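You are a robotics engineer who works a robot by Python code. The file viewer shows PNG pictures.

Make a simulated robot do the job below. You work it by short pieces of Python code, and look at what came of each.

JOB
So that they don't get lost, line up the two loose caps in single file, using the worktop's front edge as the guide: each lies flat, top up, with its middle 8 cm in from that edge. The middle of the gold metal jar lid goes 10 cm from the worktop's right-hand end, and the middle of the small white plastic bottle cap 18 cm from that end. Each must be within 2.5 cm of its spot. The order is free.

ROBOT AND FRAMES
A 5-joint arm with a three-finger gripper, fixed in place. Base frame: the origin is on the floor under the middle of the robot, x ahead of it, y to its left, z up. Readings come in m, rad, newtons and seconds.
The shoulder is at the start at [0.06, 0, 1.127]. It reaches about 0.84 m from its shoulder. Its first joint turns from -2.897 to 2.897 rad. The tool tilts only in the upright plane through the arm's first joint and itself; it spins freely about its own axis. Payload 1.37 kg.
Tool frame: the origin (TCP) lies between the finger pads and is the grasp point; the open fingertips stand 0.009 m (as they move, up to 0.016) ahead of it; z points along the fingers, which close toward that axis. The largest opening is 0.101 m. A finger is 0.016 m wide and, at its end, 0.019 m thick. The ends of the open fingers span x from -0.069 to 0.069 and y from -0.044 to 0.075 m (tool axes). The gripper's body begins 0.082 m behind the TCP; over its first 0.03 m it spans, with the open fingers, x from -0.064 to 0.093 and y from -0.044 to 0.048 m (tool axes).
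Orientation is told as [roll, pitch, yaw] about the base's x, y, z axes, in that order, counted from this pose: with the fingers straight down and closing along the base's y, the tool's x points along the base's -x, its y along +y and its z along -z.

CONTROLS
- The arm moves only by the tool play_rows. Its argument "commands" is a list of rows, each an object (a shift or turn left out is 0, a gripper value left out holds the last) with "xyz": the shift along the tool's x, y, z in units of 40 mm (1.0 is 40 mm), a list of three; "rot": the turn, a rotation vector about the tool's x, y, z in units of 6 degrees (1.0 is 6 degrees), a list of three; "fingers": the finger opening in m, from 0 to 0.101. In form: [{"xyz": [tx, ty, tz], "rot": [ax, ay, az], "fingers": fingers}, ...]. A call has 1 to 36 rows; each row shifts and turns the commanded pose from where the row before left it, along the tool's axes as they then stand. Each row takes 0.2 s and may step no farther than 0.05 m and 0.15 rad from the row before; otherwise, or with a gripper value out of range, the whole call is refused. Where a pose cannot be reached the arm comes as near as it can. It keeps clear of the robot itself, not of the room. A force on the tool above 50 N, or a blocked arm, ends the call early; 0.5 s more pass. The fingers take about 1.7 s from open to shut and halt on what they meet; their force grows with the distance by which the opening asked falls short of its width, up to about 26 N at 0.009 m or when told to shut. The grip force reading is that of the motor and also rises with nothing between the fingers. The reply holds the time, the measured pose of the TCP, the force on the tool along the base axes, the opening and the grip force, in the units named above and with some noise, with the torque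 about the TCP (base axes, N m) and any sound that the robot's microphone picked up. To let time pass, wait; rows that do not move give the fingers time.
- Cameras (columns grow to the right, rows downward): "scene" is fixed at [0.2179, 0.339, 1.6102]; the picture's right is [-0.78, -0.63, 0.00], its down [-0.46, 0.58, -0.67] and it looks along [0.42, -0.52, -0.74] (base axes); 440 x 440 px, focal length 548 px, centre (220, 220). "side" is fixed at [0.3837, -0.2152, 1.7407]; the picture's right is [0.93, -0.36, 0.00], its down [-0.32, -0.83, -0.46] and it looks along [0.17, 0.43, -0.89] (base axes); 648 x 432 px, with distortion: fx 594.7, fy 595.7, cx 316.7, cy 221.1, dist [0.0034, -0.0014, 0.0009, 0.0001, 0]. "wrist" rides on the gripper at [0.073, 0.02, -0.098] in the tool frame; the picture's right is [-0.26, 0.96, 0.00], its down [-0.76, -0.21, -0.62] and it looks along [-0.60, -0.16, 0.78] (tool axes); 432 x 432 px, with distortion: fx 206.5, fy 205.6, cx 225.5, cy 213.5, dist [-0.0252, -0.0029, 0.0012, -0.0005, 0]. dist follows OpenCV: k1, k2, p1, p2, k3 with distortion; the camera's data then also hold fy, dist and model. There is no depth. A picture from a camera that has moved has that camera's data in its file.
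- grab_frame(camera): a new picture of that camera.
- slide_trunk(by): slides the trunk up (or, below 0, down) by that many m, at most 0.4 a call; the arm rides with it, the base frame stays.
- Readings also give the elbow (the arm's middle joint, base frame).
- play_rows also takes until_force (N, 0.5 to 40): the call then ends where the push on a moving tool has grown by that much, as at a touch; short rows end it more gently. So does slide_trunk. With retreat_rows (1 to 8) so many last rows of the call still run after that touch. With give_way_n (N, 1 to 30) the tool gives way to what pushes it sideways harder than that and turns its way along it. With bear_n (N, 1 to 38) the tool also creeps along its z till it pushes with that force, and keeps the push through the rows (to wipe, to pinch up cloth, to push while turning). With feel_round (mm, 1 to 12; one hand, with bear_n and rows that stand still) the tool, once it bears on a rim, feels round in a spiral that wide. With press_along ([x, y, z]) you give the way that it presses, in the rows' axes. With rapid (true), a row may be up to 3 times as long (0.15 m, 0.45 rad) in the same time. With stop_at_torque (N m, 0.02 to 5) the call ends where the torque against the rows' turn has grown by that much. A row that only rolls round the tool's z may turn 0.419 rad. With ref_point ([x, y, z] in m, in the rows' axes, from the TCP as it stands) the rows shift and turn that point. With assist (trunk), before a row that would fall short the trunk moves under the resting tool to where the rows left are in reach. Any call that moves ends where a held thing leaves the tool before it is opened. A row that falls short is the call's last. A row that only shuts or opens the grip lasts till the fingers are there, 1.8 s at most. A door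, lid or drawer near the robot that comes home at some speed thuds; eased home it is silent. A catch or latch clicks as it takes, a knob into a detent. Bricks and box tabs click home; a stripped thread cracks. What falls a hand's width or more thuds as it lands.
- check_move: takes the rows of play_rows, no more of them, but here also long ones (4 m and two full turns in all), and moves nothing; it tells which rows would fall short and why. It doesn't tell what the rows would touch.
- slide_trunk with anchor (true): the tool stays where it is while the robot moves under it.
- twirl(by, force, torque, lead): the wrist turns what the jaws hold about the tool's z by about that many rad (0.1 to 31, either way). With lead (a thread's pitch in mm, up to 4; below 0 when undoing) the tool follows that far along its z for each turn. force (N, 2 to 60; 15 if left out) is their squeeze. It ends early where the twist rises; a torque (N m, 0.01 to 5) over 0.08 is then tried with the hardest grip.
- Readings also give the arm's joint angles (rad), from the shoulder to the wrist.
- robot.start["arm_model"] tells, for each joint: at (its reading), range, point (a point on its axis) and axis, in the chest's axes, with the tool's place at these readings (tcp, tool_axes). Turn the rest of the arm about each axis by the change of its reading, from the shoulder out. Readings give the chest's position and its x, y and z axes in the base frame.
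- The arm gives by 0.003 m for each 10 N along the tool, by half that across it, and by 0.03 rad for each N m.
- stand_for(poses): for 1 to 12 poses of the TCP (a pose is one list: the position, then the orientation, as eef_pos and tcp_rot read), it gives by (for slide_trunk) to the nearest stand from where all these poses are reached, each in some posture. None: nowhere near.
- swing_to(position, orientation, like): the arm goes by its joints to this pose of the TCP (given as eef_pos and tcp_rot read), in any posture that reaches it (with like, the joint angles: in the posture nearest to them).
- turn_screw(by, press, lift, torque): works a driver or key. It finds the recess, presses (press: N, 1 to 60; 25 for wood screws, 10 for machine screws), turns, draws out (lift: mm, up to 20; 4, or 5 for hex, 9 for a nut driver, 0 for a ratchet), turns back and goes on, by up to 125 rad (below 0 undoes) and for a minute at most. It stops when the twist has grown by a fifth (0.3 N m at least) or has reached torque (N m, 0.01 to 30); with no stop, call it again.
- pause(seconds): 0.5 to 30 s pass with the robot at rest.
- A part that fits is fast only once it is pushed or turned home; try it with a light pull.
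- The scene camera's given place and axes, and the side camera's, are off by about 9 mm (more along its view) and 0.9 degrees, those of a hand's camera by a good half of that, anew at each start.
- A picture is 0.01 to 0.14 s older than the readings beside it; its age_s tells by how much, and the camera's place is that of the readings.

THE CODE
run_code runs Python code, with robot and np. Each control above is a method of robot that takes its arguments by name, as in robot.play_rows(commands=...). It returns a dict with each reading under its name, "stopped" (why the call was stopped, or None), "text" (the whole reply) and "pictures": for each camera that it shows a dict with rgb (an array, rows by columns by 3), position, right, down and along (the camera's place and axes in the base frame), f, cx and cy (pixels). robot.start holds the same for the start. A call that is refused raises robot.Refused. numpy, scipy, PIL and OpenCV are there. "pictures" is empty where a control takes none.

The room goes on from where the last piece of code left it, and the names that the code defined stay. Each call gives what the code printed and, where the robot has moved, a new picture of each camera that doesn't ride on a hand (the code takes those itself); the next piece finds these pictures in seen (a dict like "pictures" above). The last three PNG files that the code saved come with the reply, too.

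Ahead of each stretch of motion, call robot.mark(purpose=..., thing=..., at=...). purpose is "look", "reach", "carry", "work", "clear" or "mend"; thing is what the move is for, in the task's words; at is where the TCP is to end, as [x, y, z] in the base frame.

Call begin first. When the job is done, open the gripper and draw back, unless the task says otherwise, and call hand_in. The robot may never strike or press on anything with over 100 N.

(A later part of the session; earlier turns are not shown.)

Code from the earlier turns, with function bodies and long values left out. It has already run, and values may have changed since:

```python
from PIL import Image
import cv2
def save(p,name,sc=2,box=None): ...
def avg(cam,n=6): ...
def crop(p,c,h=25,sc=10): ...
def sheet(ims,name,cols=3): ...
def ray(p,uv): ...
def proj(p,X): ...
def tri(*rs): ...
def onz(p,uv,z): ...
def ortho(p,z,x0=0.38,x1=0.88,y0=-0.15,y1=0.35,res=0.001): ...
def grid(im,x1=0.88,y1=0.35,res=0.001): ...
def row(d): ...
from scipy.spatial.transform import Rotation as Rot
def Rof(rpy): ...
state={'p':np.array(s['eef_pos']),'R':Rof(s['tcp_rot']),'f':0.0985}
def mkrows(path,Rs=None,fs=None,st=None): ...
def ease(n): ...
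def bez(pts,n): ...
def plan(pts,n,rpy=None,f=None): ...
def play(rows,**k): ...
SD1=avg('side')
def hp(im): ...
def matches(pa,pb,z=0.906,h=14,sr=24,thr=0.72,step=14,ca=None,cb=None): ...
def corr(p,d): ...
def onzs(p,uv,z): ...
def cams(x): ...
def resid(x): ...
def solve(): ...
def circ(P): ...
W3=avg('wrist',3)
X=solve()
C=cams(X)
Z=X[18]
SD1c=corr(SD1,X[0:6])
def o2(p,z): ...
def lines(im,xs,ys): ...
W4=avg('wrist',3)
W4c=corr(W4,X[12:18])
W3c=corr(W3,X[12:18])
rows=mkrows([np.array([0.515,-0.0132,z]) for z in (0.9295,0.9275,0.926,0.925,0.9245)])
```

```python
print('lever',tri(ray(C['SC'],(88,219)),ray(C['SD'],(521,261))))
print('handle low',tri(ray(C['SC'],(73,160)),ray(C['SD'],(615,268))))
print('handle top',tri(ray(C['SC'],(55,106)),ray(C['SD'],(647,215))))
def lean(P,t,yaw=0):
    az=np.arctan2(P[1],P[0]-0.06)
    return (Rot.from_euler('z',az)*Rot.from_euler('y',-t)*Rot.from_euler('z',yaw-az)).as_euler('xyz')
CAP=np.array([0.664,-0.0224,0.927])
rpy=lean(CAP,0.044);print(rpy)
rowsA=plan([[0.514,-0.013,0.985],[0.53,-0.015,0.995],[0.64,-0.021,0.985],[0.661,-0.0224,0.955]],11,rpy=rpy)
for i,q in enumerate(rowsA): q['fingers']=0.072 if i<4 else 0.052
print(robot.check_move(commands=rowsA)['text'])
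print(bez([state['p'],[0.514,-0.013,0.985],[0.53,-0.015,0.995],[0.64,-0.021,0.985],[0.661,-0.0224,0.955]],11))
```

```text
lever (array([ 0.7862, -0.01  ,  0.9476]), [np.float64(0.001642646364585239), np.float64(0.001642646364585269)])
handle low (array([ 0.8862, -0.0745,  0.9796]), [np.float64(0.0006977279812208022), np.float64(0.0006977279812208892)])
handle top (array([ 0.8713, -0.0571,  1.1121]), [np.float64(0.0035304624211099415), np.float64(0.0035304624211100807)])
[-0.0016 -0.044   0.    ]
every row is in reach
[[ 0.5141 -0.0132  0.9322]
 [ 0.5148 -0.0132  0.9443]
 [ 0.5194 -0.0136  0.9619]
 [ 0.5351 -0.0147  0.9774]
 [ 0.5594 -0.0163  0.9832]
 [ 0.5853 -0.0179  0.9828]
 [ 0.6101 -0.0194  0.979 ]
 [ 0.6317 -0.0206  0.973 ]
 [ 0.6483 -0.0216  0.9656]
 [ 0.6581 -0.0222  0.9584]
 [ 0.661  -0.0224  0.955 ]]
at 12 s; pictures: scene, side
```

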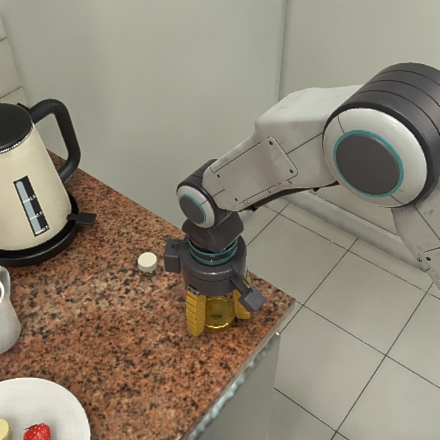

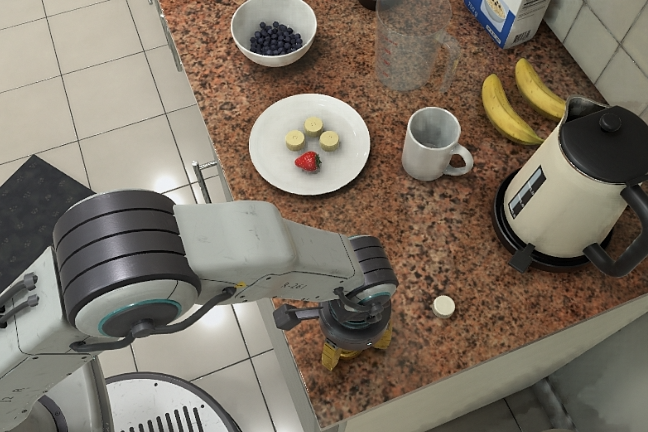

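```python
robot.mark(purpose='clear',thing='gold metal jar lid',at=[0.514,-0.013,0.9277])
r=play([{'fingers':0.072}])
if r['opening']>0.066:
    robot.mark(purpose='reach',thing='small white plastic bottle cap',at=[0.664,-0.0224,0.928])
    r=play(rowsA);r5=r
W5=avg('wrist');SC5=avg('scene',3);SD5=avg('side',3)
save(W5,'wrist.png',2.5)
```

```text
time_s: 13.2
eef_pos: [0.5136, -0.0133, 0.9271]
tcp_rot: [0.001, 0.003, 0.002]
wrist_force: [-0.3, -0.8, 0.2]
mean force: [0.24, -0.12, 0.55]
wrist_torque: [0.02, -0.03, 0.0]
opening: 0.0706
finger_force: 2.4
joint angles: [0.03, 0.775, 0.0, 1.688, 0.0, 0.681, -0.03]
elbow: [0.3191, -0.0077, 1.3426]
joints allow a turn about the tool's z of: [2.967, -2.967]
trunk travel left (down, up): [-0.526, 0.064]
chest position: [0.0007, -0.0007, 1.1262]
chest axes: [[1.0, 0.0, -0.0002], [0.0, 1.0, -0.0007], [0.0002, 0.0007, 1.0]]
time_s: 15.8
eef_pos: [0.6611, -0.0227, 0.9557]
tcp_rot: [-0.002, -0.047, -0.007]
wrist_force: [-0.5, 0.1, -0.6]
wrist_torque: [0.0, 0.02, -0.03]
opening: 0.0508
finger_force: 3.2
joint angles: [0.04, 1.187, 0.0, 0.634, 0.0, 1.276, -0.033]
elbow: [0.3868, -0.015, 1.2216]
joints allow a turn about the tool's z of: [2.967, -2.967]
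trunk travel left (down, up): [-0.526, 0.064]
chest position: [0.0011, -0.0007, 1.1262]
chest axes: [[1.0, 0.0, -0.0007], [0.0, 1.0, -0.0006], [0.0007, 0.0006, 1.0]]
at 16 s; pictures: scene, side, wrist.png
```

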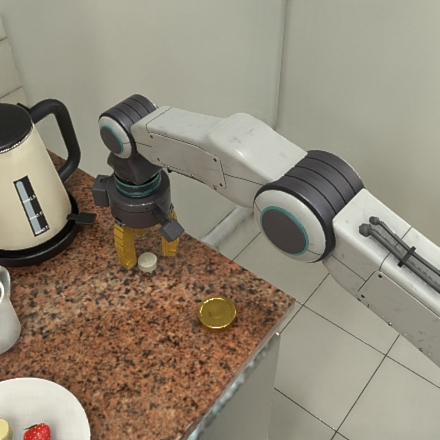

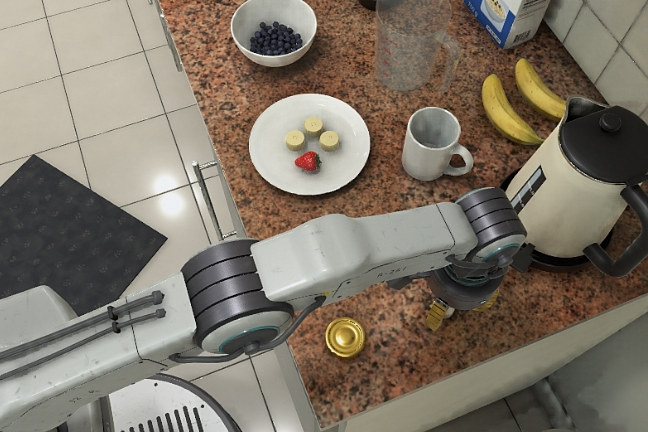

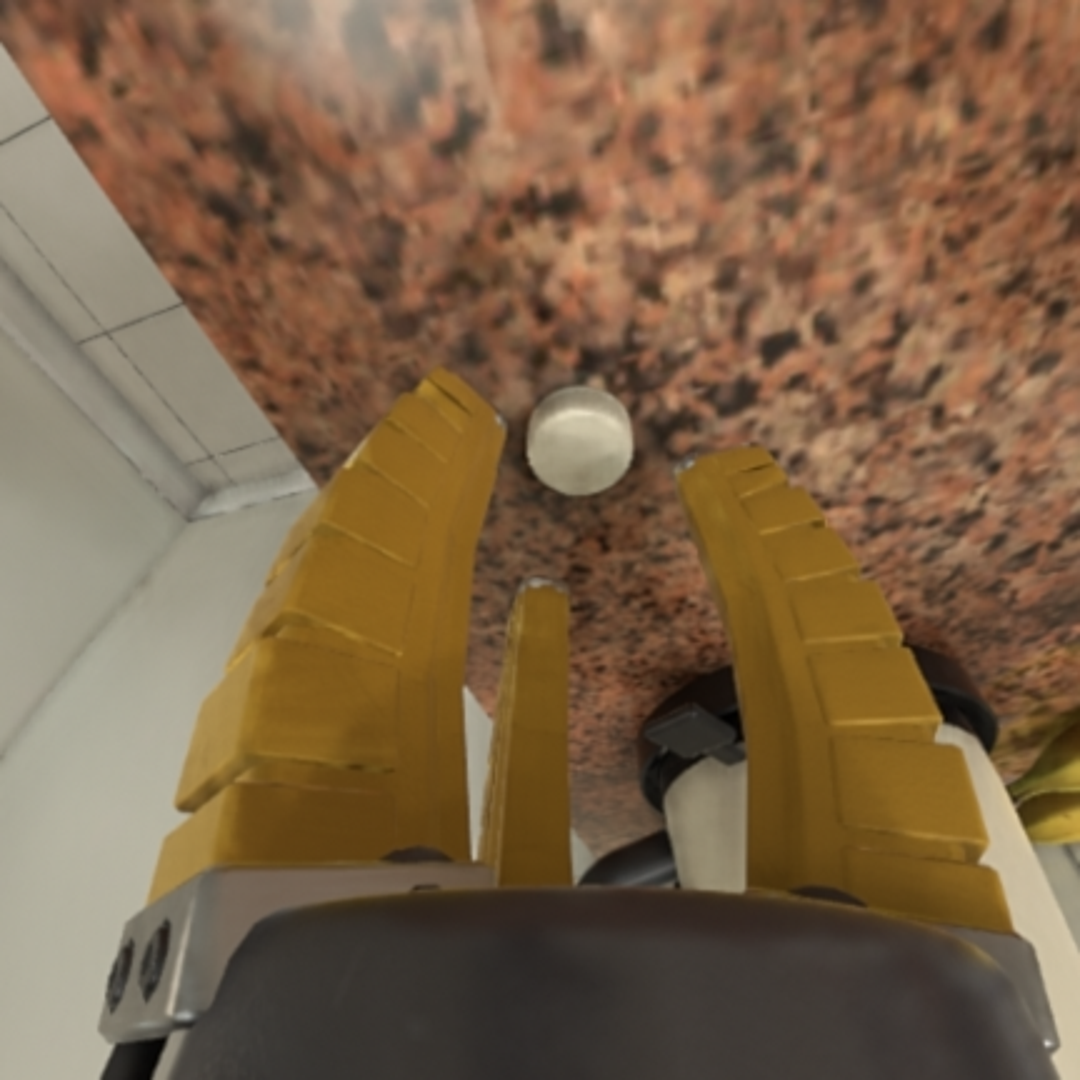

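```python
W5c=corr(W5,X[12:18])
p5=np.array([(527,447),(580,406),(634,447),(580,495),(543,481),(618,481)])/2.5
print(circ(onzs(W5c,p5,0.921)))
print('lid',tri(ray(C['SC'],(217,312.5)),ray(C['SD'],(344.5,337.5))))
# gripped lid as check of tool axis
p3=np.array([(582,401),(698,500),(582,594),(500,568),(668,563),(665,428),(500,430)])/2.5
print(circ(onzs(W3c,p3,0.920)),W3['position'])
print(W5['position'])
```

```text
(array([ 0.6629, -0.022 ]), np.float64(0.03043270122635043))
lid (array([ 0.5112, -0.0127,  0.9203]), [np.float64(0.00027676481504762047), np.float64(0.0002767648150474623)])
(array([0.6477, 0.1186]), np.float64(0.05817958048067566)) [0.5745 0.1373 1.0241]
[ 0.5843 -0.0031  1.049 ]
at 16 s; pictures: none, as the robot has not moved
```

```python
robot.mark(purpose='reach',thing='small white plastic bottle cap',at=[0.6625,-0.0222,0.9285])
state['p']=np.array([0.661,-0.0226,0.9553])
rows=plan([[0.6625,-0.0222,0.9285]],5,f=0.046)
print(robot.check_move(commands=rows)['text'])
r=play(rows,until_force=4)
if r['eef_pos'][2]<0.931:
    r=play([{'fingers':0.024},{}])
r6=r
W6=avg('wrist',3);SC6=avg('scene',3);SD6=avg('side',3)
save(W6,'wrist.png',2.5)
sheet([crop(SC6,(148,258),40,8),crop(W6,(232,200),40,8)],'z.png',2)
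```

```text
every row is in reach
time_s: 17.6
eef_pos: [0.664, -0.0227, 0.9282]
tcp_rot: [-0.002, -0.047, -0.007]
wrist_force: [-0.4, -0.2, -0.6]
wrist_torque: [-0.04, -0.02, -0.01]
opening: 0.045
finger_force: 3.3
joint angles: [0.038, 1.23, 0.0, 0.634, 0.0, 1.229, -0.031]
elbow: [0.3902, -0.0135, 1.2057]
joints allow a turn about the tool's z of: [2.967, -2.967]
trunk travel left (down, up): [-0.526, 0.064]
chest position: [0.0011, -0.0007, 1.1262]
chest axes: [[1.0, 0.0, -0.0006], [0.0, 1.0, -0.0006], [0.0006, 0.0006, 1.0]]
time_s: 19.2
eef_pos: [0.6639, -0.0222, 0.9295]
tcp_rot: [-0.002, -0.049, -0.007]
wrist_force: [0.0, 0.0, 3.9]
mean force: [0.35, 0.15, 1.38]
wrist_torque: [0.0, -0.01, -0.01]
opening: 0.0283
finger_force: 17.2
joint angles: [0.038, 1.229, 0.0, 0.635, 0.0, 1.227, -0.031]
elbow: [0.3902, -0.0135, 1.2057]
joints allow a turn about the tool's z of: [2.967, -2.967]
trunk travel left (down, up): [-0.526, 0.064]
chest position: [0.0009, -0.0006, 1.1262]
chest axes: [[1.0, 0.0, -0.0004], [0.0, 1.0, -0.0007], [0.0004, 0.0007, 1.0]]
at 19 s; pictures: scene, side, wrist.png, z.png
```

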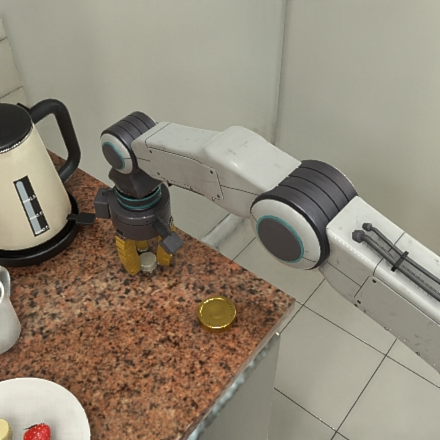

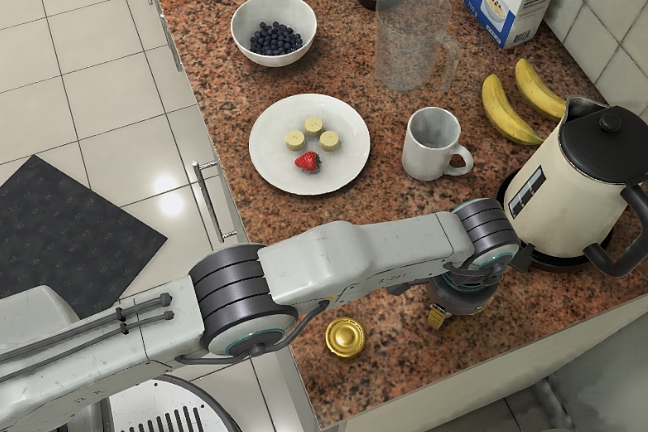

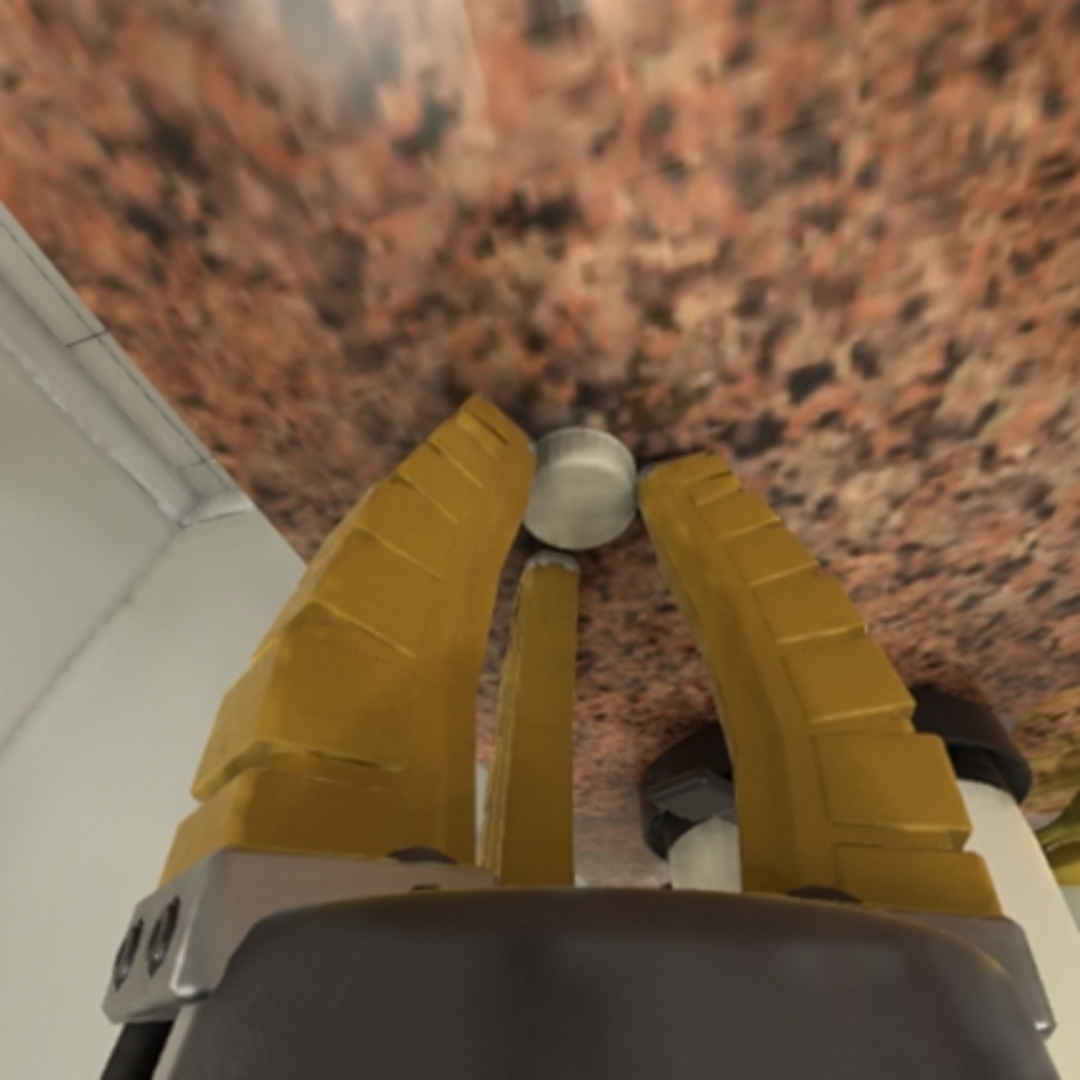

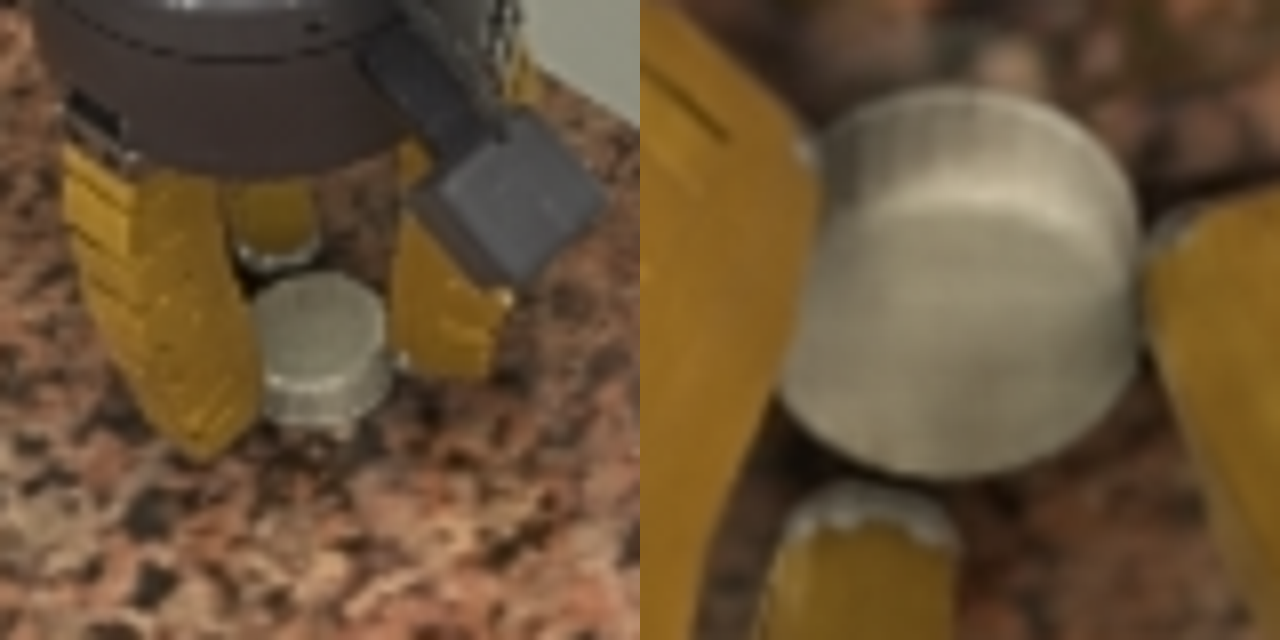

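```python
robot.mark(purpose='carry',thing='small white plastic bottle cap',at=[0.516,0.067,0.929])
state['p']=np.array([0.6635,-0.0223,0.9285]);state['R']=Rof([-0.002,-0.047,-0.007])
path=bez([state['p'],[0.66,-0.022,0.985],[0.516,0.067,0.995],[0.516,0.067,0.935]],11)
az=lambda P:np.arctan2(P[1],P[0]-0.06)
Rs=[Rot.from_euler('z',az(q)-az(state['p'])).as_matrix()@state['R'] for q in path]
rows=mkrows(path,Rs)
t=robot.check_move(commands=rows)['text'];print(t)
if 'every row' in t: r=play(rows)
W7=avg('wrist',3);SC7=avg('scene',3);SD7=avg('side',3)
save(W7,'wrist.png',2.5)
```

```text
every row is in reach
time_s: 21.9
eef_pos: [0.5132, 0.0662, 0.9347]
tcp_rot: [-0.001, -0.05, 0.173]
wrist_force: [0.3, -0.6, 0.5]
wrist_torque: [0.02, -0.02, -0.02]
opening: 0.0281
finger_force: 15.8
joint angles: [-0.143, 0.744, 0.0, 1.719, 0.0, 0.63, -0.031]
elbow: [0.312, 0.037, 1.3517]
joints allow a turn about the tool's z of: [2.967, -2.967]
trunk travel left (down, up): [-0.526, 0.064]
chest position: [0.0007, -0.0004, 1.1262]
chest axes: [[1.0, 0.0, -0.0003], [0.0, 1.0, -0.0009], [0.0003, 0.0009, 1.0]]
at 22 s; pictures: scene, side, wrist.png
```

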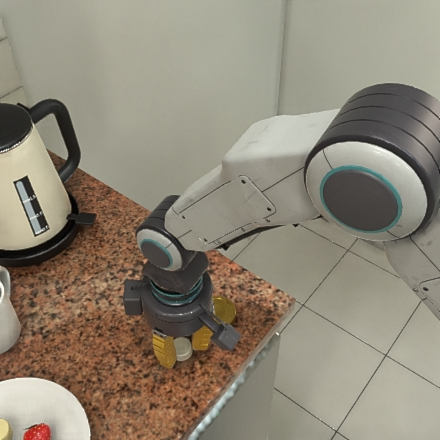

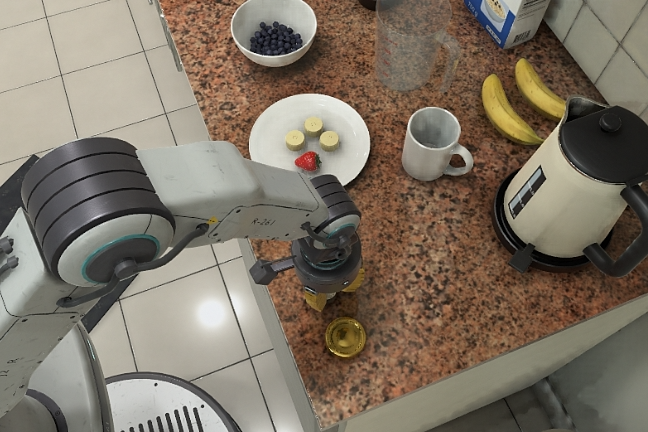

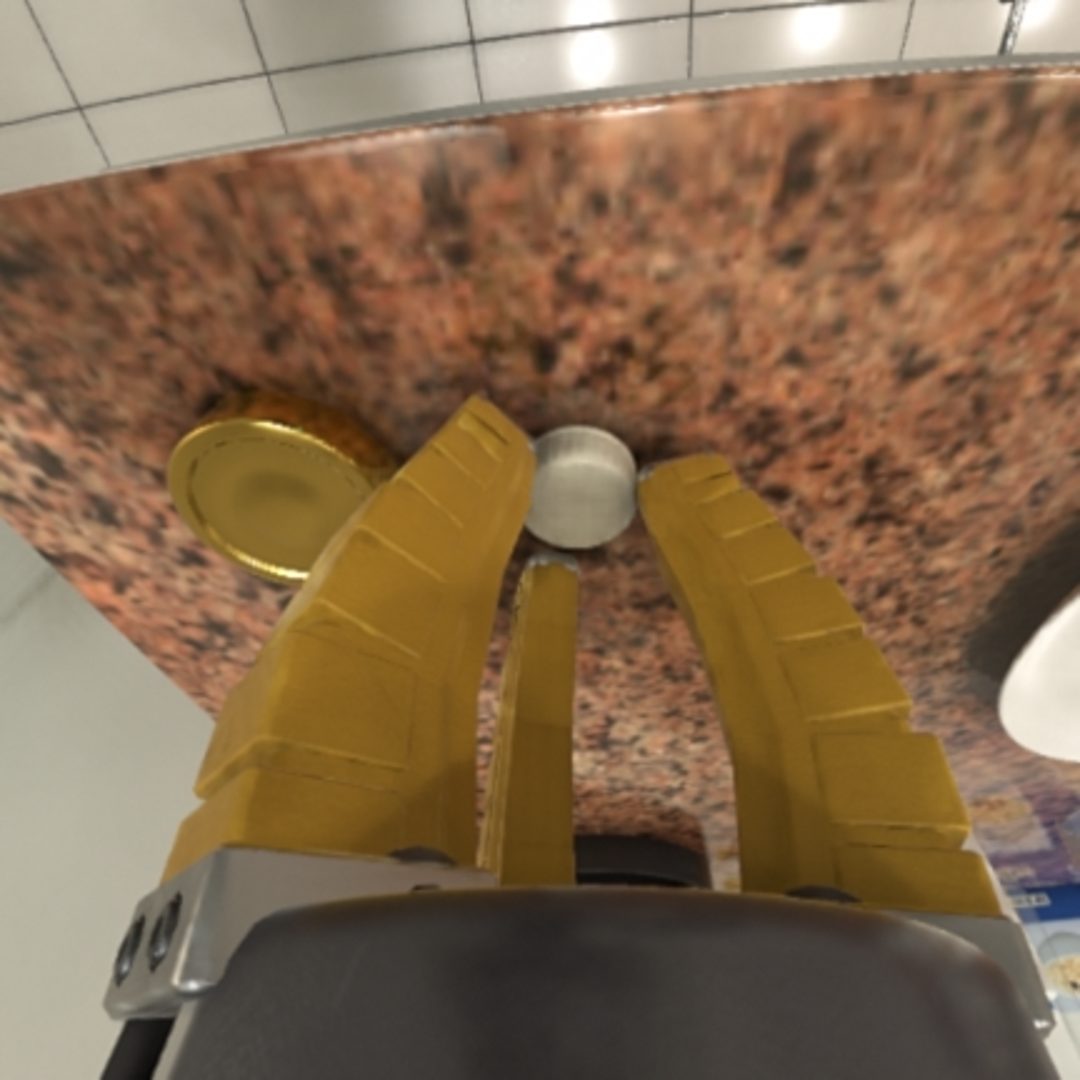

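```python
p=state['p'].copy()
rows=mkrows([np.array([x,0.0667,z]) for x,z in ((0.514,0.9328),(0.5147,0.9312),(0.5147,0.930),(0.5147,0.929),(0.5147,0.928),(0.5147,0.9272))])
r=play(rows,until_force=2.5)
```

```text
time_s: 23.5
eef_pos: [0.5176, 0.0681, 0.931]
tcp_rot: [-0.002, -0.049, 0.174]
wrist_force: [0.1, 1.3, 0.5]
wrist_torque: [-0.01, 0.0, 0.0]
opening: 0.0281
finger_force: 16.4
joint angles: [-0.145, 0.759, 0.0, 1.707, 0.0, 0.623, -0.03]
elbow: [0.3149, 0.038, 1.3498]
joints allow a turn about the tool's z of: [2.967, -2.967]
trunk travel left (down, up): [-0.526, 0.064]
chest position: [0.0006, -0.0004, 1.1262]
chest axes: [[1.0, 0.0, -0.0001], [0.0, 1.0, -0.0009], [0.0001, 0.0009, 1.0]]
stopped in row 6: the force on the tool changed by as much as was asked; the commanded pose now lies on the row's line, as far along as the tool got
at 23 s; pictures: scene, side
```

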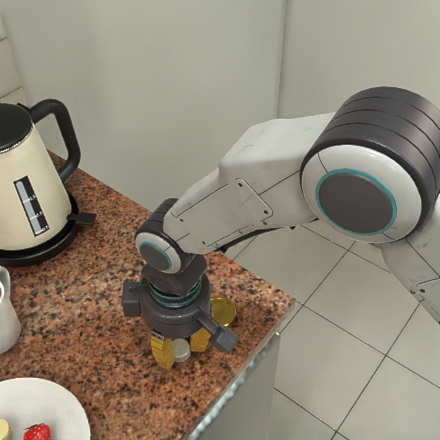

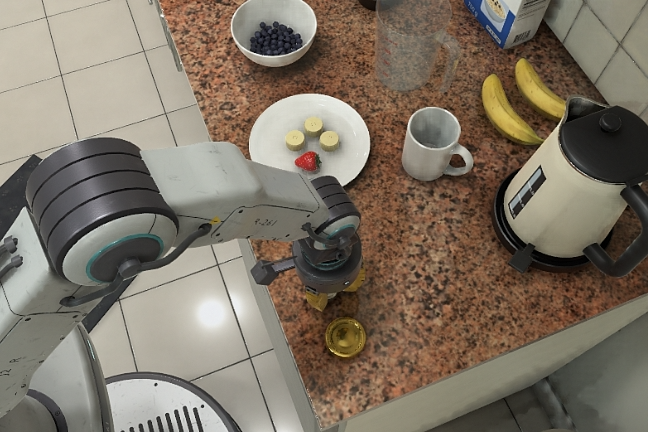

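```python
robot.mark(purpose='clear',thing='small white plastic bottle cap',at=[0.51,0.067,1.08])
r=play([{'fingers':0.046}])
if r['opening']>0.04:
    rows=plan([[0.51,0.067,1.08]],8)
    for i,q in enumerate(rows):
        if i>=2:q['fingers']=0.095
    r=play(rows)
W8=avg('wrist');SC8=avg('scene');SD8=avg('side')
save(W8,'wrist.png',2.5)
def fin(p):
    im=o2(p,0.9205)
    for x,y in ((0.515,-0.013),(0.515,0.067)):
        c=(int(round((0.15-y)/.0005)),int(round((0.70-x)/.0005)))
        cv2.circle(im,c,50,(0,255,255),1);cv2.drawMarker(im,c,(255,0,0),0,14)
    return Image.fromarray(im)
sheet([fin(corr(SC8,X[6:12])),fin(corr(SD8,X[:6])),fin(corr(W8,X[12:18]))],'o.png')
```

```text
time_s: 24.3
eef_pos: [0.5179, 0.0682, 0.9306]
tcp_rot: [-0.002, -0.049, 0.174]
wrist_force: [-0.3, 0.0, -0.9]
mean force: [0.07, -0.04, 0.33]
wrist_torque: [-0.01, -0.02, 0.01]
opening: 0.0451
finger_force: 2.7
joint angles: [-0.145, 0.761, 0.0, 1.707, 0.0, 0.625, -0.028]
elbow: [0.3149, 0.038, 1.3498]
joints allow a turn about the tool's z of: [2.967, -2.967]
trunk travel left (down, up): [-0.526, 0.064]
chest position: [0.0006, -0.0004, 1.1262]
chest axes: [[1.0, 0.0, -0.0002], [0.0, 1.0, -0.0009], [0.0002, 0.0009, 1.0]]
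time_s: 27.0
eef_pos: [0.5098, 0.0684, 1.0791]
tcp_rot: [-0.003, -0.056, 0.175]
wrist_force: [-0.2, 0.3, 0.2]
wrist_torque: [0.02, 0.01, -0.01]
opening: 0.0932
finger_force: 0.5
joint angles: [-0.147, 0.501, 0.0, 1.559, 0.0, 1.028, -0.028]
elbow: [0.2528, 0.0277, 1.4057]
joints allow a turn about the tool's z of: [2.967, -2.967]
trunk travel left (down, up): [-0.526, 0.064]
chest position: [0.0005, -0.0004, 1.1262]
chest axes: [[1.0, 0.0, -0.0001], [0.0, 1.0, -0.0009], [0.0001, 0.0009, 1.0]]
at 27 s; pictures: scene, side, wrist.png, o.png
```

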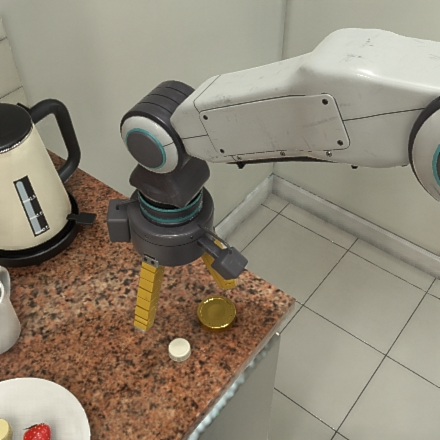

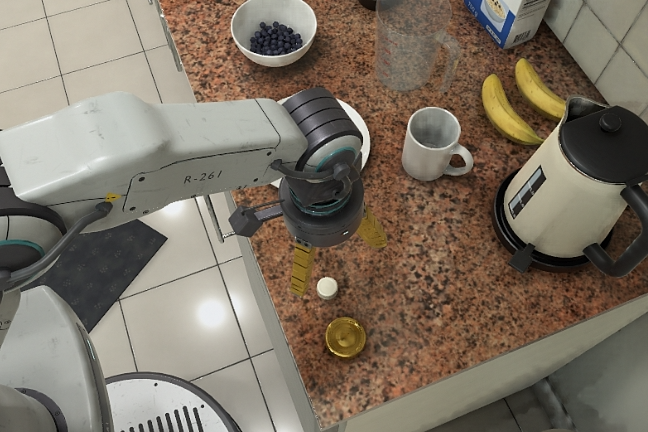

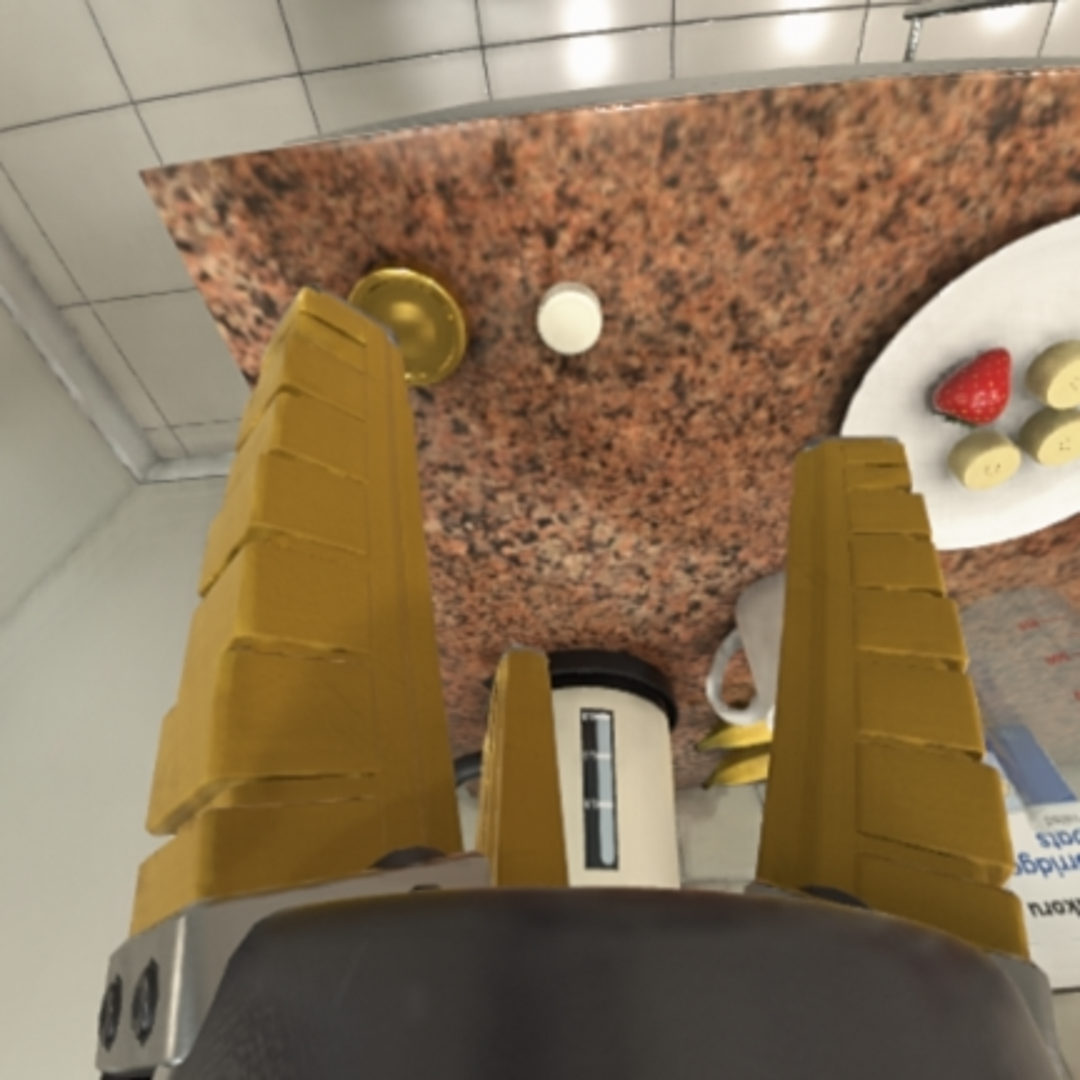

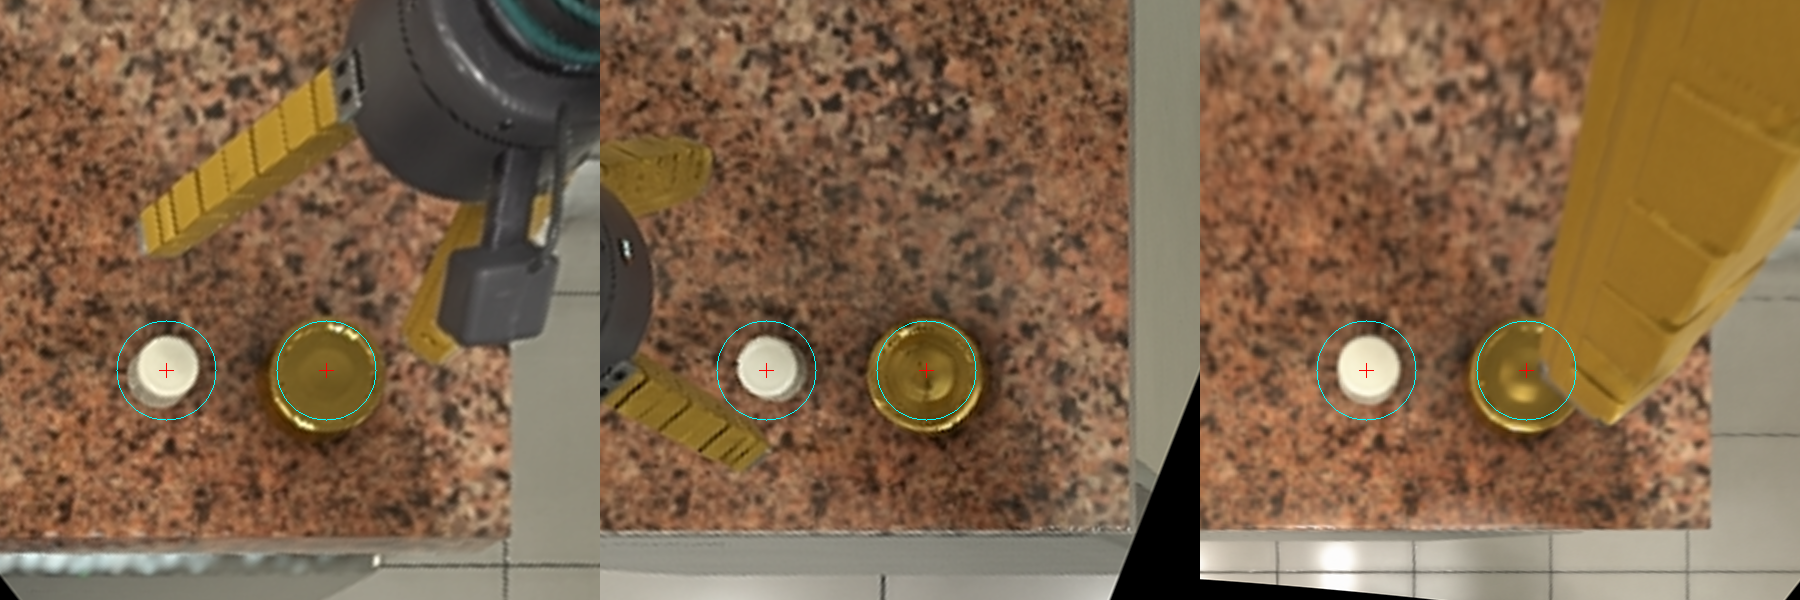

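Request:
hand_in()

```text
Handed in.
```

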